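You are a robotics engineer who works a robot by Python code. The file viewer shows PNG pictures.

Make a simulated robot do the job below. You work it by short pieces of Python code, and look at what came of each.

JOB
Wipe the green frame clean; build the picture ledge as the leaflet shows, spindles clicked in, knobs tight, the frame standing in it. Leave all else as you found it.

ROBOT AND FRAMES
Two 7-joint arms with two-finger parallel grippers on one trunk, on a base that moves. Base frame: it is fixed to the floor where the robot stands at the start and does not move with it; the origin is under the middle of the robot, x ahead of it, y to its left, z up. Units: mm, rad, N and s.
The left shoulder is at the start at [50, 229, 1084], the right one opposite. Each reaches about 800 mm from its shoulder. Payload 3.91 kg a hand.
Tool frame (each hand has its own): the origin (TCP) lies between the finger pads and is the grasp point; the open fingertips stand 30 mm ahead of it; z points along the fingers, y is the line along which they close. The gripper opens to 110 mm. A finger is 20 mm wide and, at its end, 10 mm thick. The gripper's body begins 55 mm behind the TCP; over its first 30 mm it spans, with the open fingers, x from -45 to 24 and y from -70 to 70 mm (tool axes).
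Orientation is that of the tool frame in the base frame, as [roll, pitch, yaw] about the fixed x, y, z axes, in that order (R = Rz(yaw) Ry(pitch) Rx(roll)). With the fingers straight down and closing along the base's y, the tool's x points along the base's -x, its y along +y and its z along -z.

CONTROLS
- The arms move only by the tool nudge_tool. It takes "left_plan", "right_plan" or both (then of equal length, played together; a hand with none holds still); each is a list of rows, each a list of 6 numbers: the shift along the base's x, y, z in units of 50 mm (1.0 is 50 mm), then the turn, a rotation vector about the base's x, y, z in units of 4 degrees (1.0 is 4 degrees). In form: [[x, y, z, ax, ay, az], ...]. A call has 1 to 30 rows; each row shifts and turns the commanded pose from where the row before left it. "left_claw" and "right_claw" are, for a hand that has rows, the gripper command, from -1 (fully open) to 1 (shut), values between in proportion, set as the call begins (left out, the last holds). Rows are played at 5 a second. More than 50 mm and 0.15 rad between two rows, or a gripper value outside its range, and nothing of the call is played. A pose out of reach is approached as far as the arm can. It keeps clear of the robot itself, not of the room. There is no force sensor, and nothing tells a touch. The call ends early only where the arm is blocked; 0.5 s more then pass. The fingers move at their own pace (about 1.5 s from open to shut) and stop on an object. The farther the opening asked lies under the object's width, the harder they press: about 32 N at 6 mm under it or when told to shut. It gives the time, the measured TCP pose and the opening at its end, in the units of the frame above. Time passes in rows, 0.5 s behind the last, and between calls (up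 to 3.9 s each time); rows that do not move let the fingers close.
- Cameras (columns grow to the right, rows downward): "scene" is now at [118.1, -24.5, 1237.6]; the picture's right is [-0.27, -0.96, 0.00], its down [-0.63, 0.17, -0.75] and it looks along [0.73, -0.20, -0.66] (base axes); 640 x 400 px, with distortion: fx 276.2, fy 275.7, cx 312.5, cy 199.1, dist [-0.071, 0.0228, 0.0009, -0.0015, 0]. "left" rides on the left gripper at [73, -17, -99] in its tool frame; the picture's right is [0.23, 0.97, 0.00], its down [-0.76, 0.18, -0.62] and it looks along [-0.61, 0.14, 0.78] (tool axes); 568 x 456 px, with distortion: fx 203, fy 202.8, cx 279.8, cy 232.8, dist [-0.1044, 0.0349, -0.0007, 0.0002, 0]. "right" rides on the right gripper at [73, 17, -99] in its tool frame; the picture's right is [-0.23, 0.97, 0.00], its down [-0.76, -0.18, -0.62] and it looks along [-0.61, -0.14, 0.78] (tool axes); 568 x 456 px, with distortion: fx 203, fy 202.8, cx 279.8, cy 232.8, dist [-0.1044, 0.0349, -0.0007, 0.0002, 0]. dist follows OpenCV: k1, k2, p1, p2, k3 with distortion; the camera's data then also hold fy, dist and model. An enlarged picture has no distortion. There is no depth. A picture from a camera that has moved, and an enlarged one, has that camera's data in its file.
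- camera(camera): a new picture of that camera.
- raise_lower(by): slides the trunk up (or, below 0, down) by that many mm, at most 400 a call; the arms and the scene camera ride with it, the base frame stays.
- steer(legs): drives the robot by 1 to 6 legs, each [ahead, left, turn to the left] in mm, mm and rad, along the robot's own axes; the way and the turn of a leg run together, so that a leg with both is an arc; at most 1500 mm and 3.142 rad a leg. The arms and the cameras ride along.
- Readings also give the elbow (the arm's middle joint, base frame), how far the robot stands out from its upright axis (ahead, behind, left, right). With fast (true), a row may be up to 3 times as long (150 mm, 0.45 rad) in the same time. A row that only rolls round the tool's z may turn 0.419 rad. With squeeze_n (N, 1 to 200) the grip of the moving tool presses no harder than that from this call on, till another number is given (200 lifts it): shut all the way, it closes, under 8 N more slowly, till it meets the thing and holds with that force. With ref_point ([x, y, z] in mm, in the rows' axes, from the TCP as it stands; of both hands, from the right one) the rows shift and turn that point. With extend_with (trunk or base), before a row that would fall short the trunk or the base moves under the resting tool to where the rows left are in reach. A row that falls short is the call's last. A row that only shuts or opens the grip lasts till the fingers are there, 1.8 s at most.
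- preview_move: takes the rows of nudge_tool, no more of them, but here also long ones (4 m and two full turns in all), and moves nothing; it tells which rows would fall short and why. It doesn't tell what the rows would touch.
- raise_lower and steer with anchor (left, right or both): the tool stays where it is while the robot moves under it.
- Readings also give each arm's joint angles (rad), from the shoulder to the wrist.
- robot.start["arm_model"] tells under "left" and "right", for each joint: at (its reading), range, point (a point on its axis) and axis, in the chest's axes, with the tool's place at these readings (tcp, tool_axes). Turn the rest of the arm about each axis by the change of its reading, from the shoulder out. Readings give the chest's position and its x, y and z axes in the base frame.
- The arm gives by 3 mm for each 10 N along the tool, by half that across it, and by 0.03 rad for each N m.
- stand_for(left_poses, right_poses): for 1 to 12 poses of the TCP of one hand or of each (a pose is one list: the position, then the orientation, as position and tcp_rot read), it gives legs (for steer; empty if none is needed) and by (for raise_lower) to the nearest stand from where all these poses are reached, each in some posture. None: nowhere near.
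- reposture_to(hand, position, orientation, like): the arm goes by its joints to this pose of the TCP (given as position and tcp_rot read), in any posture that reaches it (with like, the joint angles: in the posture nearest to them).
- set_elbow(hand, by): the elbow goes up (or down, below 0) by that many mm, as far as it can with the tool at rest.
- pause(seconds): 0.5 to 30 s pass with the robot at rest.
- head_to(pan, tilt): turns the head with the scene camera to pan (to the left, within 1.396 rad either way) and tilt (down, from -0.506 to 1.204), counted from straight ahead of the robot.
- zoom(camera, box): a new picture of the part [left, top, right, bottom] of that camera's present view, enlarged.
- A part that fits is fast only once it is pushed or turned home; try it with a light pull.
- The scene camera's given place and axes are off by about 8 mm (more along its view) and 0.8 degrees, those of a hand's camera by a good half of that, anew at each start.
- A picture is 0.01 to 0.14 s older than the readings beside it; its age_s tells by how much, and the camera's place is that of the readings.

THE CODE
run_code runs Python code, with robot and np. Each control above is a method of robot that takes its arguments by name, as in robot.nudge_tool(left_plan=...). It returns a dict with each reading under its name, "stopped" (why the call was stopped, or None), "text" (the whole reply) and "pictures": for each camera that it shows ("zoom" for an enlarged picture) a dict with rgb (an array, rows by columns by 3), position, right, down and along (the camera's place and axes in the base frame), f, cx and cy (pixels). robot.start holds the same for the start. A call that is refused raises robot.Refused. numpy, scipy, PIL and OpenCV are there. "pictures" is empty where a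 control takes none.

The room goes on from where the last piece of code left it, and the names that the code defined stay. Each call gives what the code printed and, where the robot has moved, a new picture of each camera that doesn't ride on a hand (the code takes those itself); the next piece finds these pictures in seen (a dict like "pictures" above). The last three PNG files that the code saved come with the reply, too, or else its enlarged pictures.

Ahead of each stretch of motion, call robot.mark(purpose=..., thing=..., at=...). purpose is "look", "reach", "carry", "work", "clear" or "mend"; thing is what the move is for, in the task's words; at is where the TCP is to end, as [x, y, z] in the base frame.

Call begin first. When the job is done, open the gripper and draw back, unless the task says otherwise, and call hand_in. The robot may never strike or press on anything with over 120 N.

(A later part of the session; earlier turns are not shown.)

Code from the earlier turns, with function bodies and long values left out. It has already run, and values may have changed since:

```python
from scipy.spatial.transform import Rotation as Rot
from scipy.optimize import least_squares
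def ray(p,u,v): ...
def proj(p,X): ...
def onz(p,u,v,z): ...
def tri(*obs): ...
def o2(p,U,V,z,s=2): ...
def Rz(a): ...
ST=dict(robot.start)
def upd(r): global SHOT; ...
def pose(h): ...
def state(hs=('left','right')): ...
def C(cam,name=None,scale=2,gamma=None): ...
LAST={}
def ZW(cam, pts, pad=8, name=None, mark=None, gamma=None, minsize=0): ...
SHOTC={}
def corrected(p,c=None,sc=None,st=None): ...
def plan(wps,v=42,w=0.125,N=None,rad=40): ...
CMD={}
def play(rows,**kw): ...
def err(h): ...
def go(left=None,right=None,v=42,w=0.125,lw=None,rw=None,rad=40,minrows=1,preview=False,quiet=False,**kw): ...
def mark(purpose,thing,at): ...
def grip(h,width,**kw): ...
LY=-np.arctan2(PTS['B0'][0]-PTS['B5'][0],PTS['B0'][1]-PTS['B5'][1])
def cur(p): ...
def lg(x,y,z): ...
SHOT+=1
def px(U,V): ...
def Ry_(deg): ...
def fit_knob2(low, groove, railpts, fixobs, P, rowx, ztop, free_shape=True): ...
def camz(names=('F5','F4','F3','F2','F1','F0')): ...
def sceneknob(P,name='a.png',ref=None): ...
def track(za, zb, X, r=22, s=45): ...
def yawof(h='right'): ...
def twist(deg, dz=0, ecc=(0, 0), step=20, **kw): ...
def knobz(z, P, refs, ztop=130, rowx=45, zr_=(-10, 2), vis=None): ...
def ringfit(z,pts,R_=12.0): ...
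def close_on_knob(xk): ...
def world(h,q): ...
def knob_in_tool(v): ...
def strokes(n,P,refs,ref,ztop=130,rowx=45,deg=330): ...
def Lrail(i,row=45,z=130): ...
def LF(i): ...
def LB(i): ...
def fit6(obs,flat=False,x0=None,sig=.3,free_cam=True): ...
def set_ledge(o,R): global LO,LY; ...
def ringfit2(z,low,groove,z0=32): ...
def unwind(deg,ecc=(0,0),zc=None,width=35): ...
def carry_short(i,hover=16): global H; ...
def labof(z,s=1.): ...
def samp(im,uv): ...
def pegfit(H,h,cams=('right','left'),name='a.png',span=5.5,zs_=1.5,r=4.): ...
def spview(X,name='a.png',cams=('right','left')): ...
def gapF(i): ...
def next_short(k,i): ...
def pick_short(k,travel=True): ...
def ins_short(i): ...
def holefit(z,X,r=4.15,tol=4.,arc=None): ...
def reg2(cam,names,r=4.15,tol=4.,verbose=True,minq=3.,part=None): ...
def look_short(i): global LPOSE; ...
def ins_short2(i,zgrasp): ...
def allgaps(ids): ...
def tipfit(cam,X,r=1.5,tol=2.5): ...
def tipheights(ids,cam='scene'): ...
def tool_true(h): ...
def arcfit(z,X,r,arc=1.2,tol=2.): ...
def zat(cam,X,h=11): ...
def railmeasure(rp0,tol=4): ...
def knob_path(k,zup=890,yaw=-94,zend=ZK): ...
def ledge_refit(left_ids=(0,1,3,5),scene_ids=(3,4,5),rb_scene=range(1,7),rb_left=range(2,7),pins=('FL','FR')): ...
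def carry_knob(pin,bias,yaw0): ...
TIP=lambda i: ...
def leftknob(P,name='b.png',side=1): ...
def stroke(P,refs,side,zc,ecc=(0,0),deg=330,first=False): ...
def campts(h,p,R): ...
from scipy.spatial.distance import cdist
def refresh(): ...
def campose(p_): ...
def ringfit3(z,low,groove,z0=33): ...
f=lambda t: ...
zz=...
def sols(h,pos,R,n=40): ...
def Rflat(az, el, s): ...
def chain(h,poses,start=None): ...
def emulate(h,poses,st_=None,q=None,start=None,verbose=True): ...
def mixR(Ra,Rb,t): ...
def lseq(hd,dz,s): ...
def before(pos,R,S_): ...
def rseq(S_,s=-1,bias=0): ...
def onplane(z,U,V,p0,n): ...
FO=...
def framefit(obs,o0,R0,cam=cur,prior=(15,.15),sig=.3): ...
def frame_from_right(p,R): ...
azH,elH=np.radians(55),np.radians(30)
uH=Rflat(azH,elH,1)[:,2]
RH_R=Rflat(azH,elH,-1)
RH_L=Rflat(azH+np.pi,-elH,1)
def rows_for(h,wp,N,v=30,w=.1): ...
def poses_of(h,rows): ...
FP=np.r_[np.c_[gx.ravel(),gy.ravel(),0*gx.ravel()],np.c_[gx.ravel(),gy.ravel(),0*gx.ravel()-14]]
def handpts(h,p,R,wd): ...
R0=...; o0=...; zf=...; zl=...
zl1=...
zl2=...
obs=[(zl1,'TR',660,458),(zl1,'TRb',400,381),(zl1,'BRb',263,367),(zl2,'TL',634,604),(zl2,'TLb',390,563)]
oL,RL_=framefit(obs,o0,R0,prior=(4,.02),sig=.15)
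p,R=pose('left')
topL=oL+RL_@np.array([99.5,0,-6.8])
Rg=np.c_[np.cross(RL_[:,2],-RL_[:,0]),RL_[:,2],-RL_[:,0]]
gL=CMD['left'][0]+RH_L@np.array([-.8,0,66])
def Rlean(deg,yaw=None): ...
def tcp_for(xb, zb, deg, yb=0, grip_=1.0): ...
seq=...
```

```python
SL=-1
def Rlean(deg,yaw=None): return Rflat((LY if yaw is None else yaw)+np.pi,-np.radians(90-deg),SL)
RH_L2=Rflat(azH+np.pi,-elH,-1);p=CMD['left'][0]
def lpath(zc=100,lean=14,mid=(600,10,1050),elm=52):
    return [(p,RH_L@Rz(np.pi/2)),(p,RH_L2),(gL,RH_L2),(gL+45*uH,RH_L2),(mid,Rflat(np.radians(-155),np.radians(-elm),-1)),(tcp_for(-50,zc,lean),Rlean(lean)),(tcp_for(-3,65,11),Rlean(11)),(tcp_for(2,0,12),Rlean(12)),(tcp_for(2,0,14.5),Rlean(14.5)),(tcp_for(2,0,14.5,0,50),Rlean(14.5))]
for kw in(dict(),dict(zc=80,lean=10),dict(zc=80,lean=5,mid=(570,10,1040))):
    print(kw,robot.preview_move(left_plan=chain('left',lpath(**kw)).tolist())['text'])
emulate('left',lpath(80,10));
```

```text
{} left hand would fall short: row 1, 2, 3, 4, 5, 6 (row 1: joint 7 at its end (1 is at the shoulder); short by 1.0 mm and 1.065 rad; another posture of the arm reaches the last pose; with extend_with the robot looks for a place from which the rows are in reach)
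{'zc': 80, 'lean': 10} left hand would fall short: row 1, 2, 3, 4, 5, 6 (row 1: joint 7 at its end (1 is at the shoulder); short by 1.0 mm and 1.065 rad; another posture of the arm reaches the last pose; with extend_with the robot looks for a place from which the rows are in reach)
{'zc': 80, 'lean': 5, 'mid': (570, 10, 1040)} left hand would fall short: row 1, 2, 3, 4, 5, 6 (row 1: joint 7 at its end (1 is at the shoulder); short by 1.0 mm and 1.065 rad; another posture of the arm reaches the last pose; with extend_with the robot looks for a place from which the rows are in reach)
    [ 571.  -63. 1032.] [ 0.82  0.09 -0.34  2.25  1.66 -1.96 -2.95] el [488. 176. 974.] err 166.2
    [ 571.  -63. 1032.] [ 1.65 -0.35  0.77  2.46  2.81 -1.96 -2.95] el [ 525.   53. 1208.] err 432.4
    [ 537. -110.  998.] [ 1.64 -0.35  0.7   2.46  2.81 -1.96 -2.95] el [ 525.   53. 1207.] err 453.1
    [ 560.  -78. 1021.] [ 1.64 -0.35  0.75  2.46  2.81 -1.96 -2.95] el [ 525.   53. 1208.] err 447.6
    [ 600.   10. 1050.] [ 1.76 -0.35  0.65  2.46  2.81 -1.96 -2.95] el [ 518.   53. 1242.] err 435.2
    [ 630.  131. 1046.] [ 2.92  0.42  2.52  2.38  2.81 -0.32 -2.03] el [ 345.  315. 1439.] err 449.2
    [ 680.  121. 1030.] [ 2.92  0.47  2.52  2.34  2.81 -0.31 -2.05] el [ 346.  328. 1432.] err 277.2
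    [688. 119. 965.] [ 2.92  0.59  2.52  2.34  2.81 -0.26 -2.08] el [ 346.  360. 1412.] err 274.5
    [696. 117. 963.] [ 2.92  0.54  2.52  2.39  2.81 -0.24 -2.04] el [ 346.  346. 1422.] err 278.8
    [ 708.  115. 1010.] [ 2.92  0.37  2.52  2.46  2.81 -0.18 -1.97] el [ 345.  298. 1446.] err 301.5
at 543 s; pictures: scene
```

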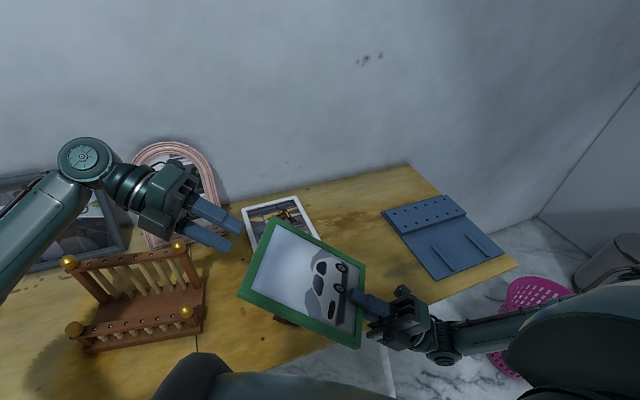

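```python
def lpath(zc=100,lean=14,mid=(600,10,1050),elm=52):
    return [(p,RH_L@Rz(-np.pi/2)),(p,RH_L2),(gL,RH_L2),(gL+45*uH,RH_L2),(mid,Rflat(np.radians(-155),np.radians(-elm),-1)),(tcp_for(-50,zc,lean),Rlean(lean)),(tcp_for(-3,65,11),Rlean(11)),(tcp_for(2,0,12),Rlean(12)),(tcp_for(2,0,14.5),Rlean(14.5)),(tcp_for(2,0,14.5,0,50),Rlean(14.5))]
for kw in(dict(),dict(zc=80,lean=10),dict(zc=80,lean=5,mid=(570,10,1040))):
    print(kw,robot.preview_move(left_plan=chain('left',lpath(**kw)).tolist())['text'])
emulate('left',lpath(80,10));
```

```text
{} every row is in reach
{'zc': 80, 'lean': 10} every row is in reach
{'zc': 80, 'lean': 5, 'mid': (570, 10, 1040)} every row is in reach
    [ 571.  -63. 1032.] [ 1.06  0.6  -1.01  1.69  2.1  -1.35 -1.1 ] el [ 506.  315. 1051.] err 0.0
    [ 571.  -63. 1032.] [ 1.23  0.67 -1.25  1.69  2.27 -1.22  0.38] el [ 514.  329. 1093.] err 0.0
    [ 537. -110.  998.] [ 1.19  0.58 -1.32  1.74  2.17 -1.07  0.43] el [ 520.  304. 1075.] err 0.0
    [ 560.  -78. 1021.] [ 1.22  0.65 -1.28  1.71  2.24 -1.17  0.4 ] el [ 516.  322. 1088.] err 0.0
    [ 600.   10. 1050.] [ 1.47  0.58 -1.33  1.48  2.14 -1.78  0.03] el [ 537.  302. 1149.] err 0.0
    [ 630.  131. 1046.] [ 1.54  0.83 -1.34  1.74  1.73 -1.89 -0.69] el [ 501.  370. 1170.] err 0.0
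    [ 680.  121. 1030.] [ 1.54  0.71 -1.38  1.49  1.66 -1.88 -0.82] el [ 521.  337. 1167.] err 0.0
    [688. 119. 965.] [ 1.43  0.69 -1.43  1.44  1.59 -1.77 -0.87] el [ 523.  331. 1140.] err 0.0
    [696. 117. 963.] [ 1.44  0.64 -1.43  1.35  1.61 -1.8  -0.91] el [ 529.  318. 1140.] err 0.0
    [ 708.  115. 1010.] [ 1.52  0.6  -1.41  1.27  1.64 -1.89 -0.93] el [ 535.  307. 1161.] err 0.0
at 543 s; pictures: scene
```

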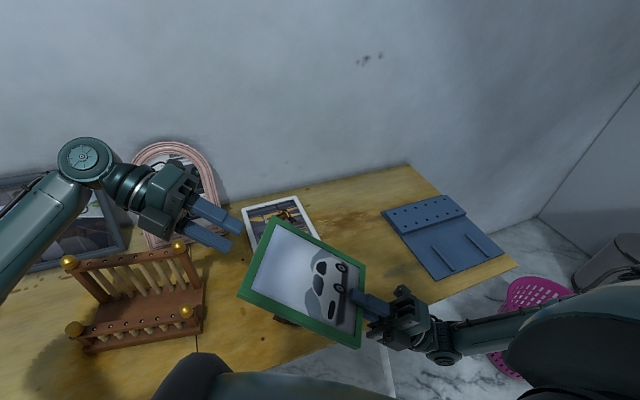

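```python
mark('reach','green frame',gL)
go(left=[(p-8*uH,RH_L@Rz(-np.pi/2),1),(p-18*uH,RH_L2,2),(gL,RH_L2)],v=15,w=.145);state()
zl=C('left','b.png',2,.8)
zf=ZW('scene',np.r_[oL+FP[::20]@RL_.T,[oL+RL_@np.array(FO[k]) for k in FO],[CMD['left'][0]+60*uH]],8,'a.png',gamma=.8)
```

```text
left N 27 [534.6, -109.2, 997.3] err [-2.6   0.59 -1.2  -0.82  3.01  1.27] w 46.1
left [534.6, -109.2, 997.3] [-2.092, -0.002, 2.532] w 46.1 q [1.161, 0.576, -1.293, 1.744, 2.147, -1.086, 0.449] el [519.9, 304.6, 1067.3]
right [439.8, -250.2, 900.9] [-1.051, 0.002, -0.606] w 13.7 q [0.557, 1.094, -1.698, 1.766, 0.674, 1.328, -1.569] el [224.3, -541.0, 1036.0]
t 549.0 chest [165.1, -29.9, 1171.3] [168.2, -29.0, -0.146]
at 549 s; pictures: scene, b.png, a.png
```

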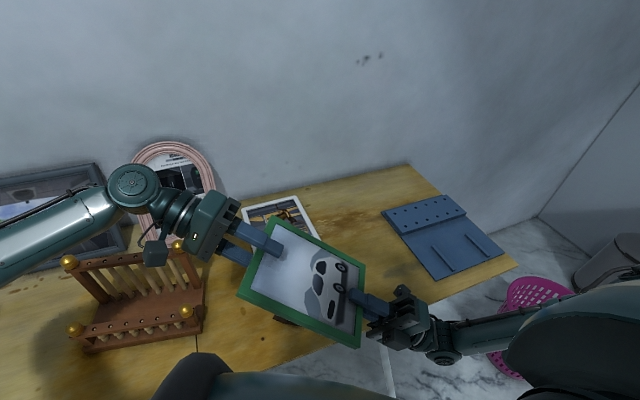

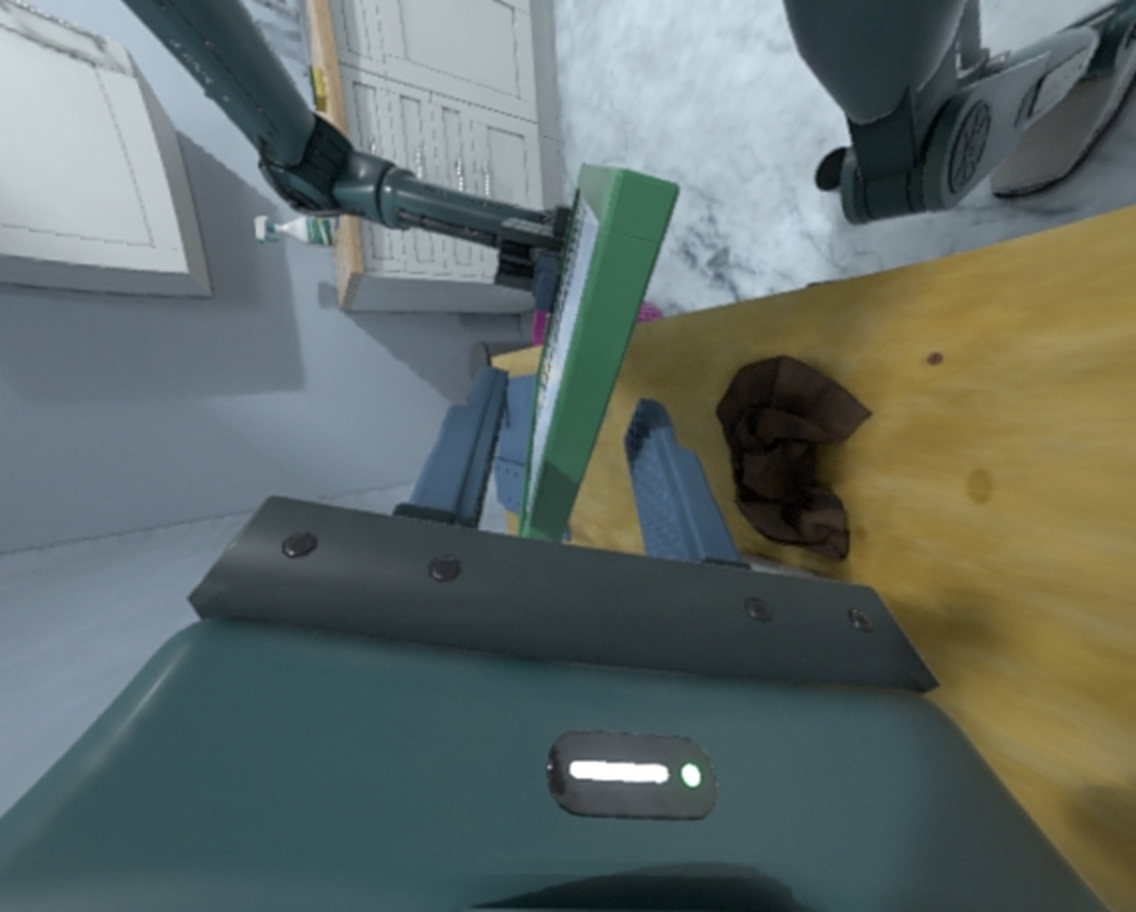

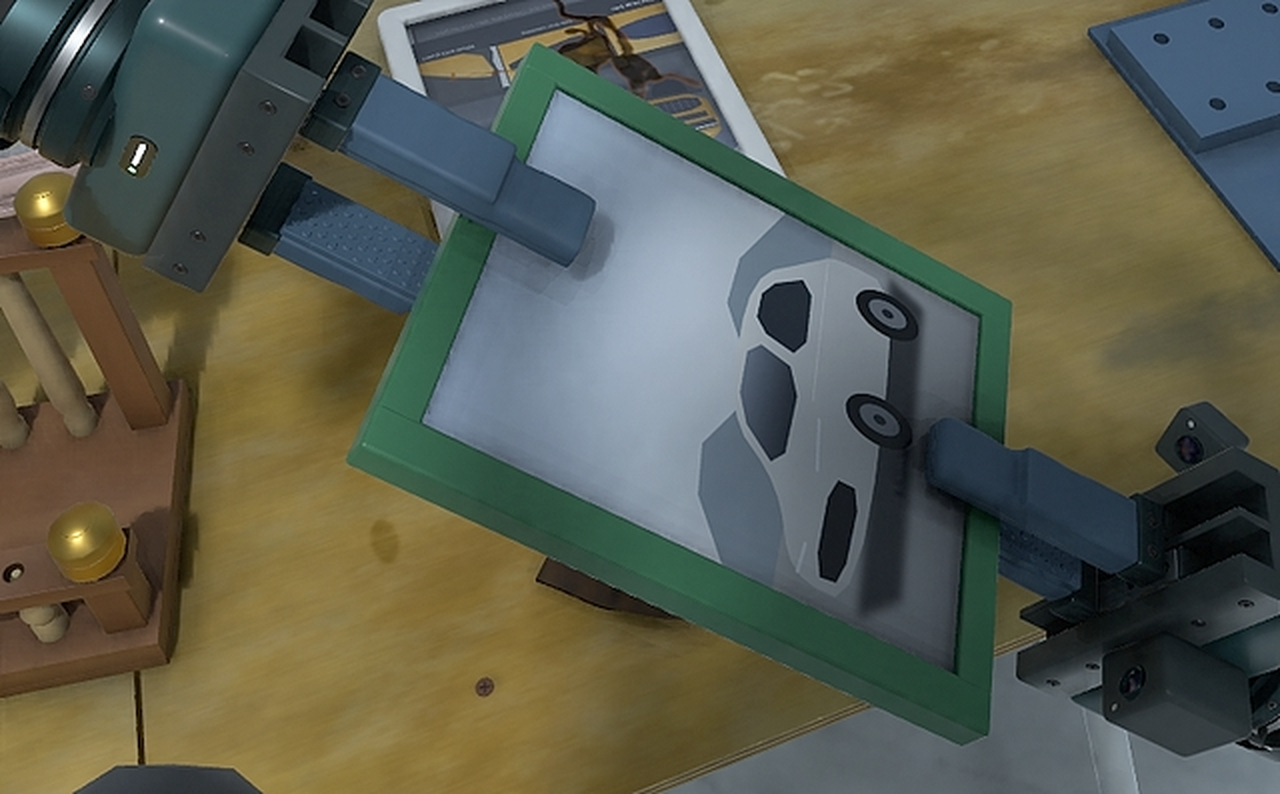

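```python
o2_,R2_=framefit([(zl,'TL',624,168),(zl,'TLb',679,184),(zl,'BL',583,164)],oL,RL_,prior=(2,.005),sig=.3)
p,R=pose('left');tt=R.T@(o2_+R2_@np.array([99.5,0,-6.8])-p);print('top edge in left tool',tt)
ys_=[(R.T@(onplane(zl,*u,p+30*R[:,2],R[:,2])-p)) for u in((507,370),(641,400))];print(ys_)
dy=tt[1]-(ys_[0][1]+ys_[1][1])/2;print('dy',dy)
if abs(dy)<5:
    if abs(dy)>1: go(left=[(CMD['left'][0]+dy*CMD['left'][1][:,1],None)],v=3,lw=30)
    grip('left',0);print(err('right'),ST['right_width'])
```

```text
d [ 0.1 -2.2 -1.6] rot deg [ 0.1 -0.2  0.2] sd [1.2 1.8 1.6] [0.2 0.3 0.2] max res 2.2
top edge in left tool [-3.01  1.03 -0.21]
[array([  7.01, -23.34,  30.  ]), array([ 6.06, 26.1 , 30.  ])]
dy -0.3477047526847603
left w 13.7 err [-2.4   0.59 -0.9   0.33  4.65  1.28]
[-0.2  -0.2   0.8  -3.05  5.78  4.87] 13.7
at 550 s; pictures: scene
```

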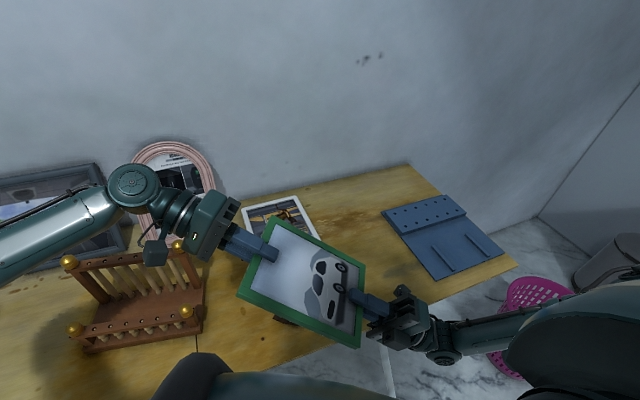

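```python
mark('clear','green frame',CMD['right'][0]-70*uH);grip('right',48)
upd(robot.head_to(pan=.3,tilt=.72))
obs=ledge_refit(left_ids=(),scene_ids=range(6),rb_scene=range(1,7),rb_left=()) if False else None
obs=[];reg2('scene',['RB%d'%i for i in range(1,7)],r=3.75,tol=5,minq=2)
for i in range(1,7):
    z_=zat('scene',lg(*Lrail(i)));f_=holefit(z_,lg(*Lrail(i)),3.75,2)
    if f_ and f_[2]>2: obs.append((z_,Lrail(i),2*f_[0][0]+.5,2*f_[0][1]+.5))
for i in range(6):
    z_,uv,s_=tipfit('scene',TIP(i),tol=3)
    if s_>4: obs.append((z_,LF(i)+[0,0,45.2],2*uv[0]+.5,2*uv[1]+.5))
print(len(obs));o6,R6=fit6(obs,flat=True,sig=.25);print(o6,LO)
C('scene','a.png',2);
```

```text
right w 47.7 err [-0.7   0.6   0.1  -3.05  5.78  4.87]
scene reg [('RB1', 2.6), ('RB2', 3.2), ('RB3', 3.3), ('RB4', 3.4), ('RB5', 3.4)] max res 0.05 [ 0.2  0.8 -1.4 -0.6 -0.2  0.8]
11
d [5.9 4.5 0. ] rot deg [ 0.    0.   -7.97] res [-1.1  0.1 -0.8  0.2 -0.3  0.6  0.1  0.9  0.7  1.2 -0.2 -1.7 -0.1 -1.   0.1 -0.7  0.2 -0.4  0.4 -0.   0.7  0.5]
[651.23 126.5  767.62] [651.9  126.54 767.62]
at 552 s; pictures: scene, a.png
```

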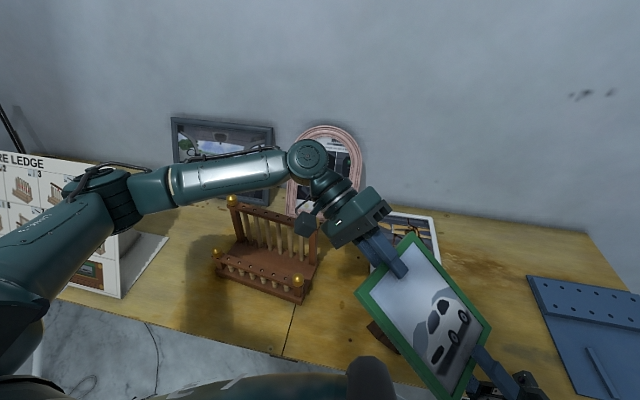

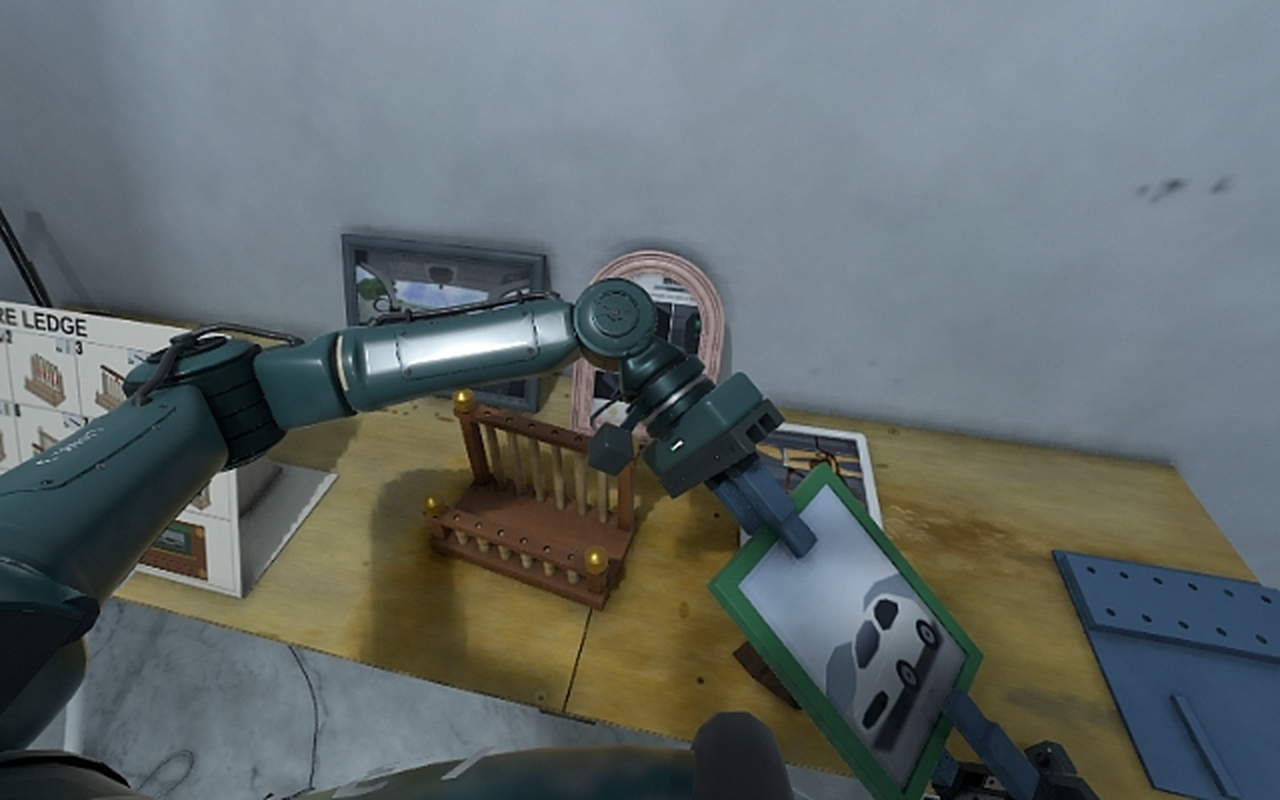

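```python
set_ledge(o6,R6)
pa=dict(LAST['scene']);pa.pop('_R',None);pa.update({k:zz['scene'][k] for k in('position','right','down','along')});pb=dict(pa);pb['position']=np.array(pa['position'])+[0,0,84]
print('leaflet top corner',tri((cur(pa),84,141.5),(cur(pb),106.3,180.7)),'foot',onz(cur(pa),90,298,747.7))
def boxpts(x0,x1,y0,y1,z0,z1,s=6): return np.array([lg(x,y,z) for x in np.linspace(x0,x1,max(2,int((x1-x0)/s)+1)) for y in np.linspace(y0,y1,max(2,int((y1-y0)/s)+1)) for z in np.linspace(z0,z1,max(2,int((z1-z0)/s)+1))])
LP=np.r_[boxpts(-55,-35,-112,112,36,46),boxpts(35,55,-112,112,120,130),boxpts(38,52,-107,107,0,120,9)]
for x,z0 in((-45,46),(45,130)):
    for y in(-100,100): LP=np.r_[LP,boxpts(x-12,x+12,y-12,y+12,z0,z0+28)]
def frame_from_left(p,R): Rf=np.c_[-R[:,2],R[:,0],-R[:,1]];return p+Rf@np.array([-99.7,-1,6.8]),Rf
pL=CMD['left'][0];pR=CMD['right'][0];hov=tcp_for(1,52,11)
wl=[(pL+50*uH,RH_L2,25),([600,5,1052],Rflat(np.radians(-155),np.radians(-52),-1),50),(tcp_for(-40,100,11),Rlean(11),35),(tcp_for(0,85,11),Rlean(11),15),(hov,Rlean(11))]
wr=[(pR-75*uH,RH_R)]
N=plan([CMD['left']]+[(np.array(x[0],float),x[1],*x[2:]) for x in wl],26,.085);rl_=rows_for('left',wl,N,26,.085);rr_=np.r_[rows_for('right',wr,5),np.zeros((N-5,6))]
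out=[]
for (a,A),(b,B) in zip(poses_of('left',rl_),poses_of('right',rr_)):
    o_,Rf=frame_from_left(a,A);F_=o_+FP@Rf.T;out.append((int(cdist(F_,LP).min()),int(cdist(F_,handpts('right',b,B,48)).min()),int(F_[:,2].min()-748)))
print(N,out,np.linalg.det(Rf));print(robot.preview_move(left_plan=rl_.tolist(),right_plan=rr_.tolist())['text'])
```

```text
ledge [651.23 126.5  767.62] -12.072919559964543
leaflet top corner (array([ 663.79,  425.85, 1015.61]), [0.4, 0.4]) foot [517.21 442.16 747.7 ]
24 [(174, 16, 147), (163, 25, 157), (150, 70, 169), (146, 98, 164), (143, 113, 159), (139, 121, 155), (135, 130, 151), (131, 140, 147), (125, 154, 144), (118, 170, 142), (102, 187, 139), (87, 203, 135), (71, 220, 131), (57, 238, 127), (45, 257, 124), (36, 277, 122), (31, 297, 120), (29, 317, 119), (27, 334, 118), (24, 349, 117), (24, 367, 112), (21, 372, 97), (17, 373, 78), (15, 374, 72)] 1.000000000000001
every row is in reach
at 552 s; pictures: scene
```

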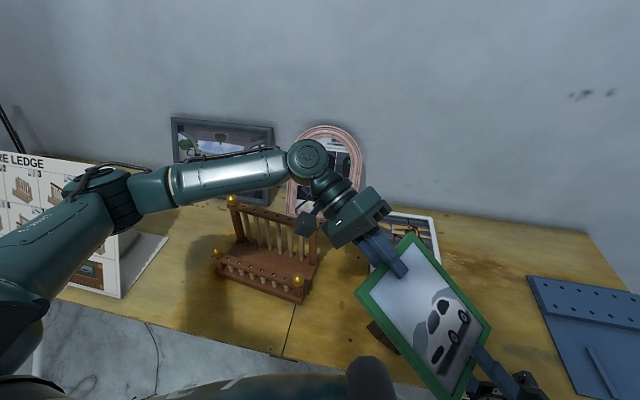

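```python
mark('carry','green frame',tcp_for(1,0,14))
play({'left':rl_,'right':rr_});state();print(err('left'))
o0,R0=frame_from_left(*pose('left'));FM=[o0+R0@np.array(FO[k]) for k in('TL','TR','BR','BL','TLb','BLb','BRb')]
zs=ZW('scene',[lg(x,y,h) for x in (-57,57) for y in(-112,112) for h in (-20,160)]+FM,4,'a.png',gamma=.7,mark=FM)
zl=ZW('left',[lg(x,y,h) for x in (-60,60) for y in(0,115) for h in (0,160)]+FM[:1],4,'b.png',gamma=.7,mark=FM+[lg(*Lrail(i)) for i in range(1,7)]+[TIP(i) for i in range(6)])
zr=ZW('right',[lg(x,y,h) for x in (-57,57) for y in(-112,112) for h in (-20,160)]+FM,4,'c.png',gamma=.7)
```

```text
left [682.9, 119.6, 1016.1] [-2.947, -0.001, 1.36] w 13.7 q [1.625, 0.712, -1.557, 1.482, 1.733, -1.772, -0.846] el [520.3, 337.7, 1182.5]
right [401.5, -303.4, 860.9] [-1.055, 0.004, -0.607] w 47.7 q [0.499, 1.114, -1.761, 1.581, 0.63, 1.553, -1.538] el [211.5, -543.0, 1034.3]
t 557.4 chest [165.2, -29.8, 1172.2] [168.2, -29.0, -0.146]
[-0.01 -0.12 -1.16  1.52  2.34 -0.08]
at 557 s; pictures: scene, a.png, b.png, c.png
```

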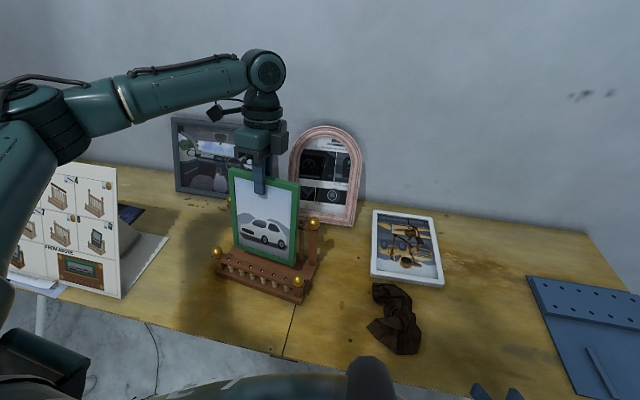

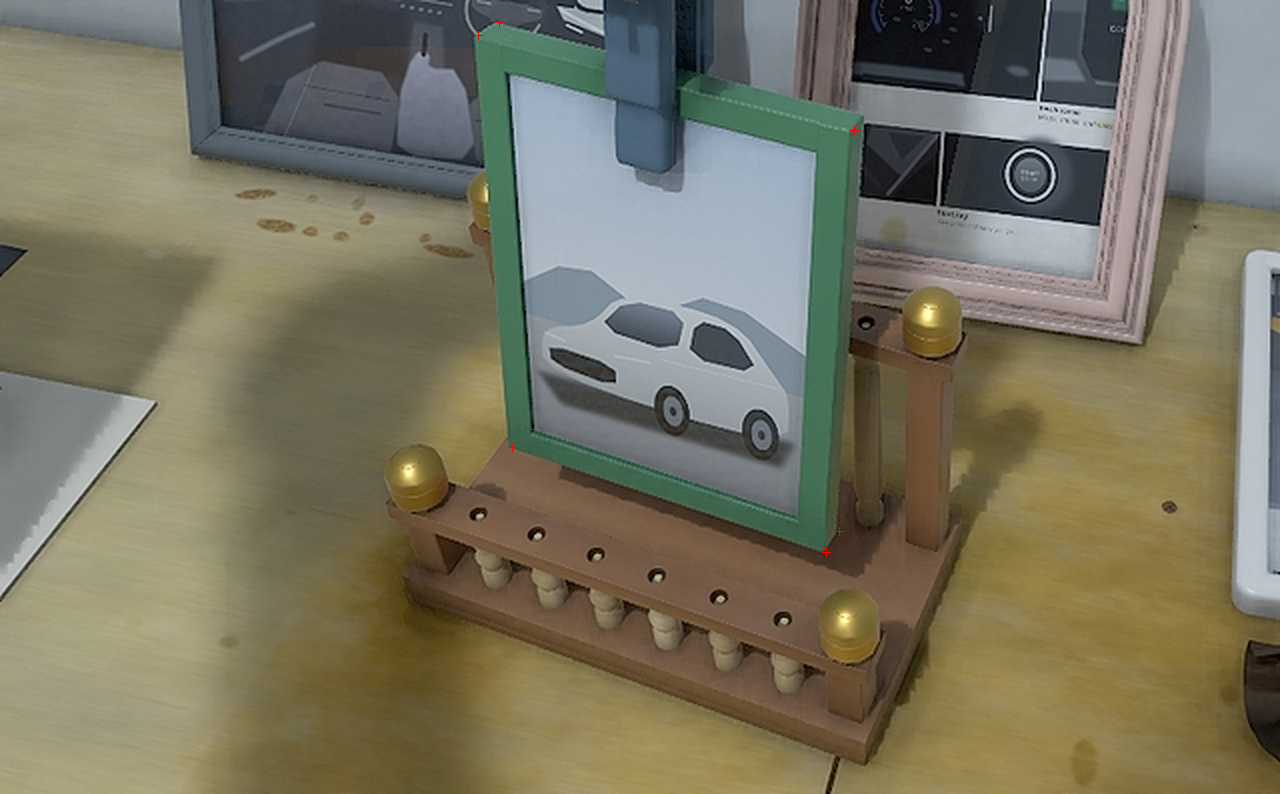

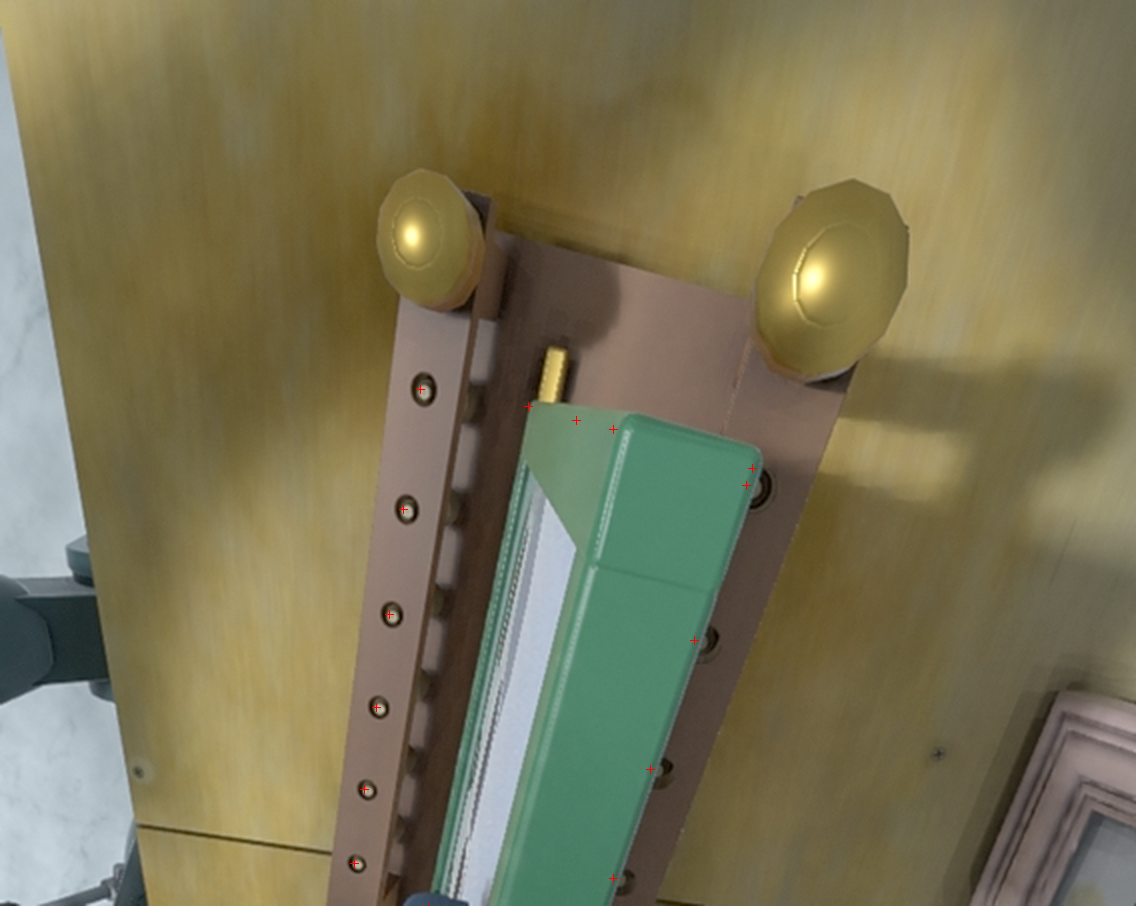

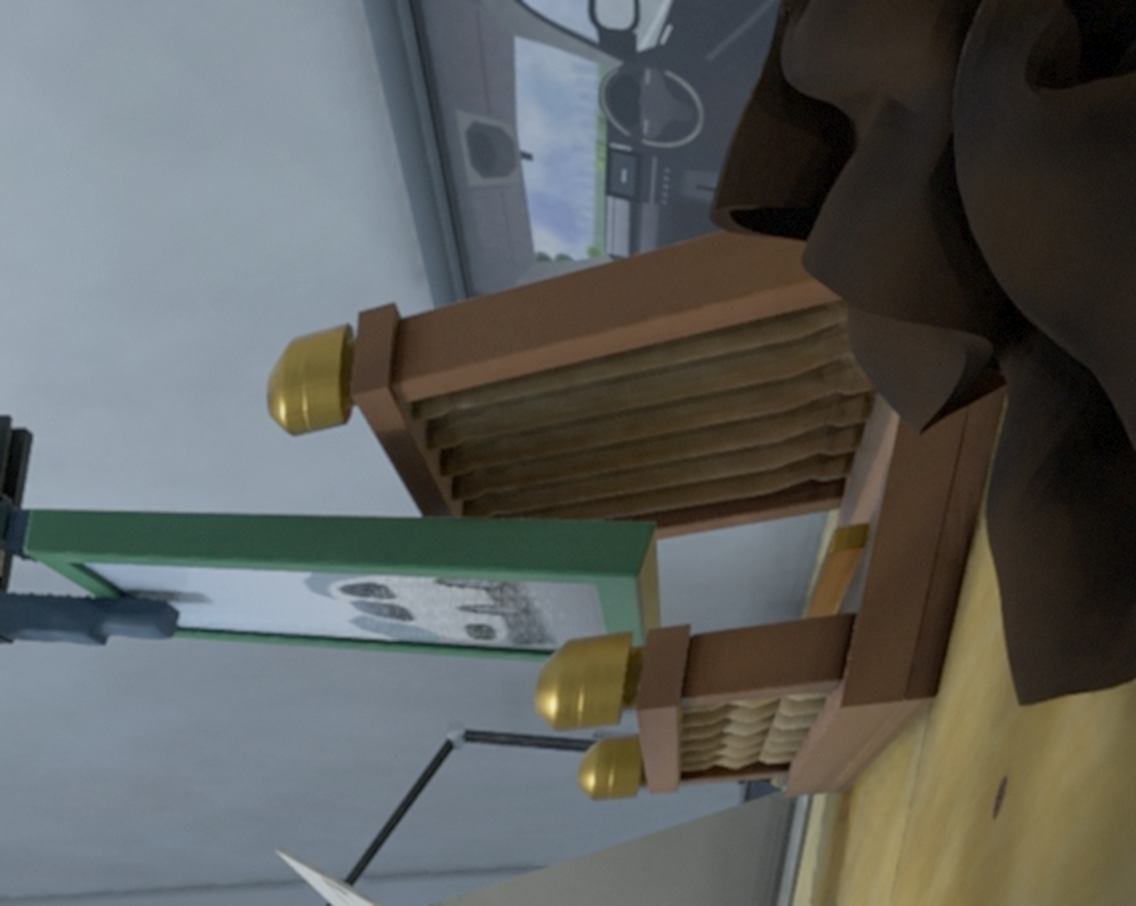

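```python
def jointfit(fixobs,frobs,o0,R0):
    shots=sorted({o[0]['shot'] for o in fixobs+frobs});sg=np.r_[2,2,2,.004,.004,.004]
    def res(x):
        R=Rot.from_rotvec(x[3:6]/100).as_matrix()@R0;r=[x[:3]/5,x[3:6]/3,x[6:]]
        cam=lambda z:corrected(z,None,x[6+6*shots.index(z['shot']):][:6]*sg)
        for lst,f_ in((fixobs,lambda k:lg(*k)),(frobs,lambda k:o0+x[:3]+R@np.array(FO[k]))):
            for z,k,U,V in lst:
                q=cam(z);X=f_(k);r.append((proj(q,X)[0]-px(U,V))/.7)
        return np.concatenate(r)
    s=least_squares(res,np.zeros(6+6*len(shots)),loss='soft_l1')
    for i,sh in enumerate(shots): SHOTC[sh]=s.x[6+6*i:][:6]*sg
    o_=o0+s.x[:3];R=Rot.from_rotvec(s.x[3:6]/100).as_matrix()@R0;print('rms px',np.sqrt(np.mean(s.fun[len(s.x):]**2))*.7,'sd',np.sqrt(np.diag(np.linalg.inv(s.jac.T@s.jac)))[:6].round(2))
    for k in('BL','BLb','BR','BRb','TLb','TRb'): print(k,((o_+R@np.array(FO[k])-LO)@Rz(LY)).round(1))
    return o_,R
TL_=lambda i:tuple(LF(i)+[0,0,45.2])
fx=[(zl,TL_(i),*u) for i,u in enumerate([(424,389),(407,509),(392,614),(379,707),(368,789),(357,863)])]+[(zl,tuple(Lrail(1)),760,487)]
fx+=[(zs,TL_(i),*u) for i,u in enumerate([(481,516),(538,536),(598,556),(658,577),(720,598),(784,620)])]+[(zs,tuple(Lrail(6)),866,322)]
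fx+=[(zr,(35.2,-111.8,130),352,391),(zr,(54.8,-111.8,130),358,312),(zr,(35.2,-111.8,120),389,386),(zr,(54.8,-111.8,120),396,304),(zr,(-35.2,-111.8,46),648,630),(zr,(-54.8,-111.8,46),638,709),(zr,(-35.2,-111.8,36),690,625),(zr,(-54.8,-111.8,36),682,705),(zr,(-57,-112,0),843,704)]
fo=[(zl,'TL',624,412),(zl,'TLb',765,449),(zl,'BL',533,398),(zs,'TL',477,37),(zs,'TLb',497,23),(zs,'TR',852,132),(zs,'BR',826,550),(zs,'BRb',838,530),(zs,'BL',511,447),(zr,'TRb',30,510),(zr,'TR',24,555),(zr,'BRb',655,522),(zr,'BR',638,574)]
oF,RF=jointfit(fx,fo,o0,R0)
loc=lambda X:((X-LO)@Rz(LY)).round(1)
print('bar left end',loc(o2(zl,558,348,767.62+6.6)),[loc(o2(zl,*u,767.62+6.6)) for u in((545,375),(568,378))])
for u in((834,529),(830,551),(868,523),(865,545)):
    o_,d=ray(corrected(zr),*px(*u));n=Rz(LY)[:,1];print('bar right end',loc(o_+d*((lg(0,-85,0)-o_)@n)/(d@n)))
```

```text
rms px 0.7826342901340769 sd [0.31 0.34 0.34 0.28 0.25 0.32]
BL [-13.6  75.4  53. ]
BLb [-0.6 75.4 50.5]
BR [-13.6 -75.2  52.8]
BRb [ -0.6 -75.2  50.3]
TLb [ 36.9  75.1 245.9]
TRb [ 36.9 -75.5 245.7]
bar left end [-16.3  89.1   6.6] [array([-18.5,  82.2,   6.6]), array([-11.5,  83. ,   6.6])]
bar right end [-12.3 -85.    7.8]
bar right end [-17.3 -85.    7.8]
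bar right end [-12.1 -85.    0.6]
bar right end [-17.2 -85.    0.3]
at 557 s; pictures: none, as the robot has not moved
```

```python
tf=lambda xb,zb,dg,**k:(tcp_for(xb+1.6,zb+1.6,dg+.1,**k),Rlean(dg+.1))
mark('carry','green frame',tf(2.4,-.6,13.6)[0])
go(left=[(*tf(4.5,30,11.5),8),(*tf(4,6,12.5),3),tf(2.4,-.6,13.6)],v=7)
o0,R0=frame_from_left(*pose('left'));FM=[o0+R0@np.array(FO[k]) for k in('TL','TR','BR','BL','TLb','BLb','BRb')]
zs=ZW('scene',[lg(x,y,h) for x in (-57,57) for y in(-112,112) for h in (-20,160)]+FM,4,'a.png',gamma=.7)
zr=ZW('right',[lg(x,y,h) for x in (-57,57) for y in(-112,-70) for h in (-20,160)]+FM[1:2],4,'c.png',gamma=.7)
zl=ZW('left',[lg(x,y,h) for x in (-60,60) for y in(0,115) for h in (0,160)]+FM[:1],4,'b.png',gamma=.7)
```

```text
left N 10 [695.1, 119.2, 964.2] err [ 0.19  2.04 -0.36  0.45 -2.67 -0.09] w 13.7
at 560 s; pictures: scene, a.png, c.png, b.png
```

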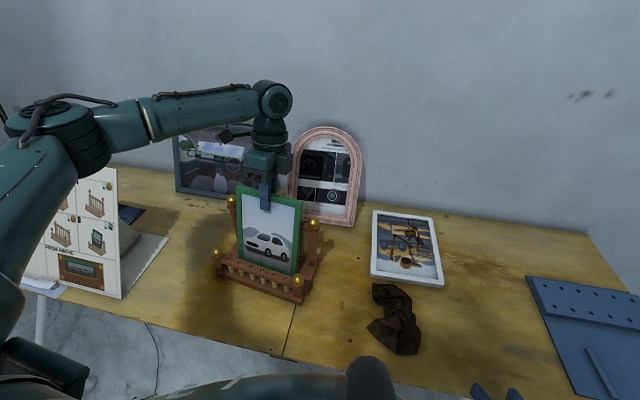

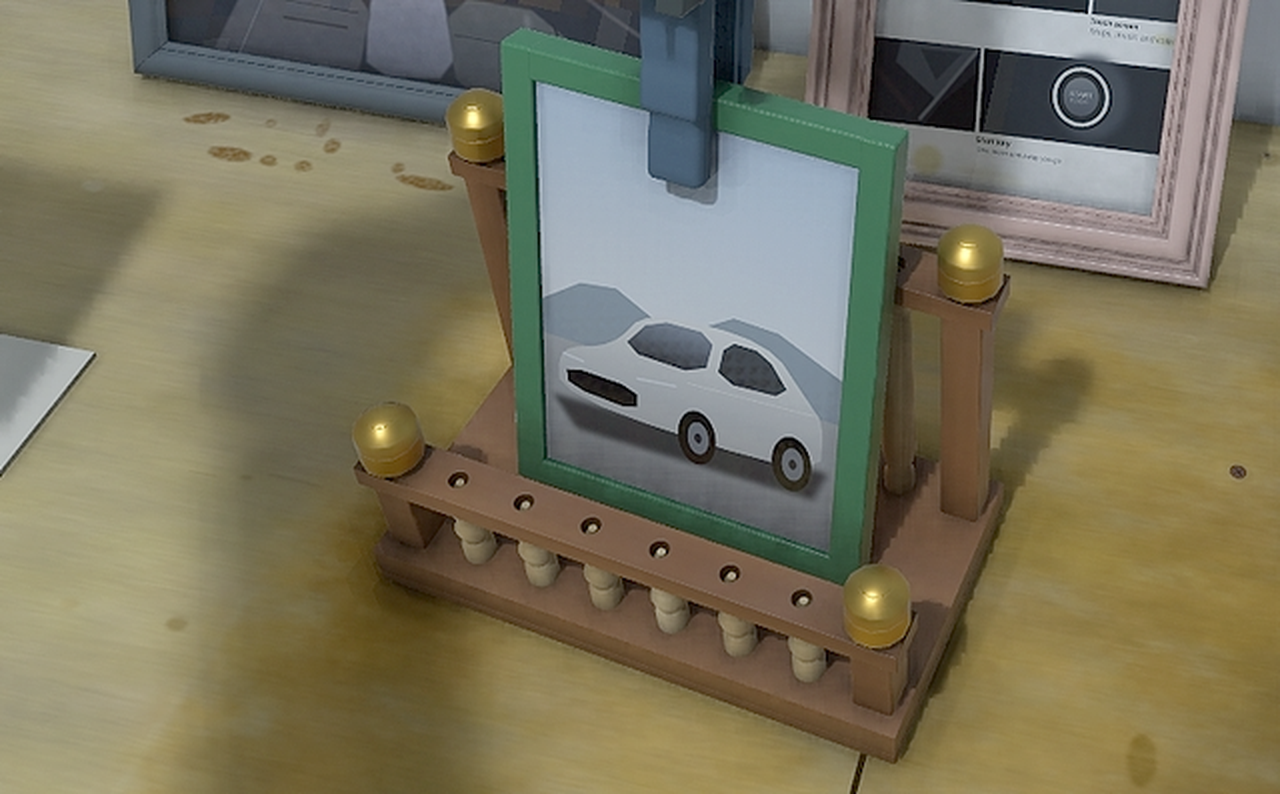

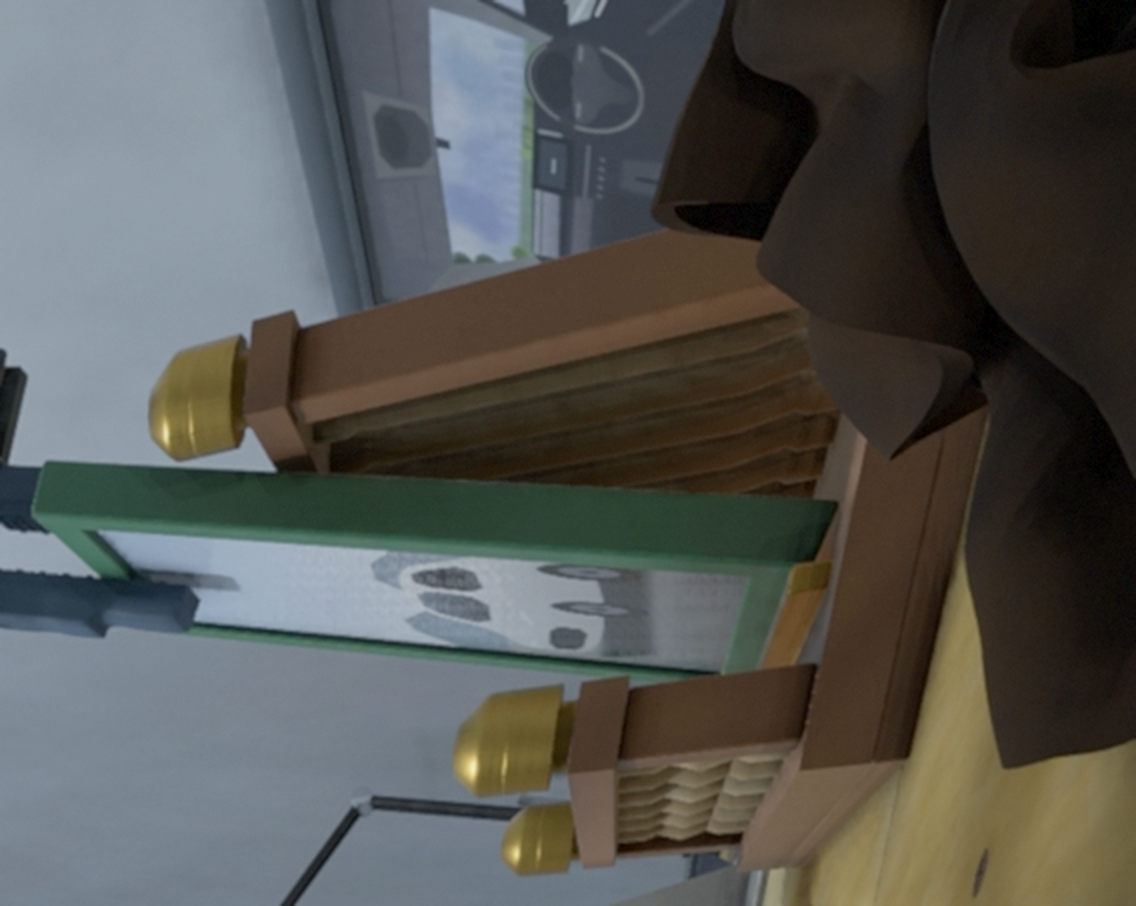

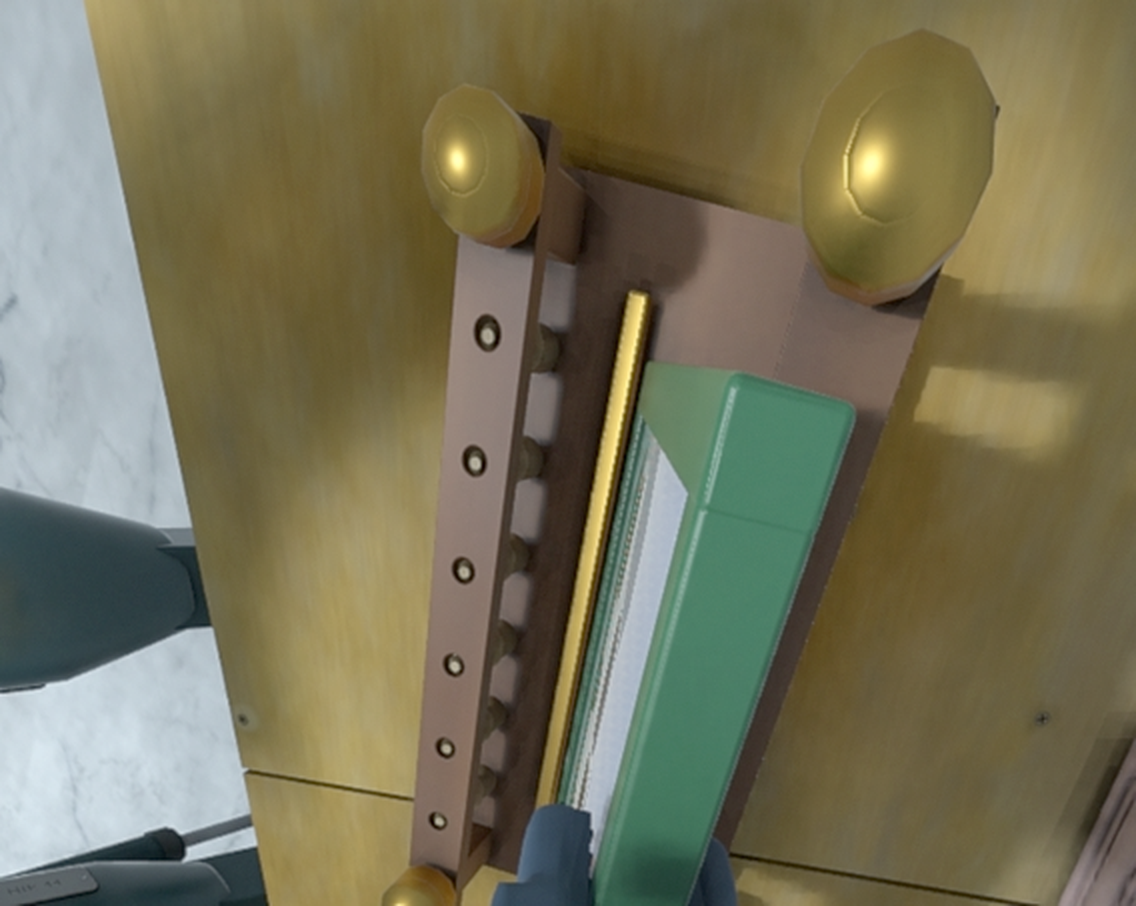

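```python
fx=[(zl,TL_(i),*u) for i,u in enumerate([(487,332),(476,461),(464,571),(454,665),(446,747),(438,820)])]
fx+=[(zs,TL_(i),*u) for i,u in enumerate([(460,482),(526,504),(592,527),(661,551),(731,575),(803,600)])]
fx+=[(zr,(35.2,-111.8,130),244,414),(zr,(54.8,-111.8,130),252,321),(zr,(35.2,-111.8,120),288,403),(zr,(54.8,-111.8,120),294,311),(zr,(-35.2,-111.8,46),583,682),(zr,(-54.8,-111.8,46),569,772),(zr,(-35.2,-111.8,36),627,678),(zr,(-54.8,-111.8,36),617,768),(zr,(-57,-112,0),802,768)]
fo=[(zl,'TL',733,371),(zl,'TLb',860,404),(zl,'BL',646,361),(zs,'TL',501,44),(zs,'TLb',522,28),(zs,'TR',895,147),(zs,'TRb',908,129),(zr,'TRb',45,461),(zr,'TR',31,514),(zr,'BRb',838,502)]
oF,RF=jointfit(fx,fo,o0,R0)
a,b=[(oF+RF@np.array([x,0,-13.3])-LO)@Rz(LY) for x in(-99.5,99.5)];gp=35.2-(a[0]+(130-a[2])*(b[0]-a[0])/(b[2]-a[2]));print('foot',a.round(1),'gap at rail %.1f'%gp)
if abs(a[2])<1.5 and -1<gp<3:
    mark('clear','green frame',tf(2.4,0,13.6,grip_=75)[0]);grip('left',44)
    zr=ZW('right',[lg(x,y,h) for x in (-57,57) for y in(-112,-70) for h in (-20,160)]+FM[1:2],4,'c.png',gamma=.7)
    C('left','b.png',2,.7)
```

```text
rms px 0.8637917283699335 sd [0.27 0.3  0.37 0.3  0.25 0.32]
BL [-11.   74.8   3.5]
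BLb [ 2.  74.8  0.3]
BR [-11.1 -75.8   4. ]
BRb [  1.8 -75.8   0.8]
TLb [ 49.2  75.4 193.6]
TRb [ 49.  -75.2 194.1]
foot [ 1.9 -0.5  0.6] gap at rail 1.7
left w 43.7 err [-0.51  0.94 -2.66  0.45 -2.67 -0.09]
at 560 s; pictures: scene, c.png, b.png
```

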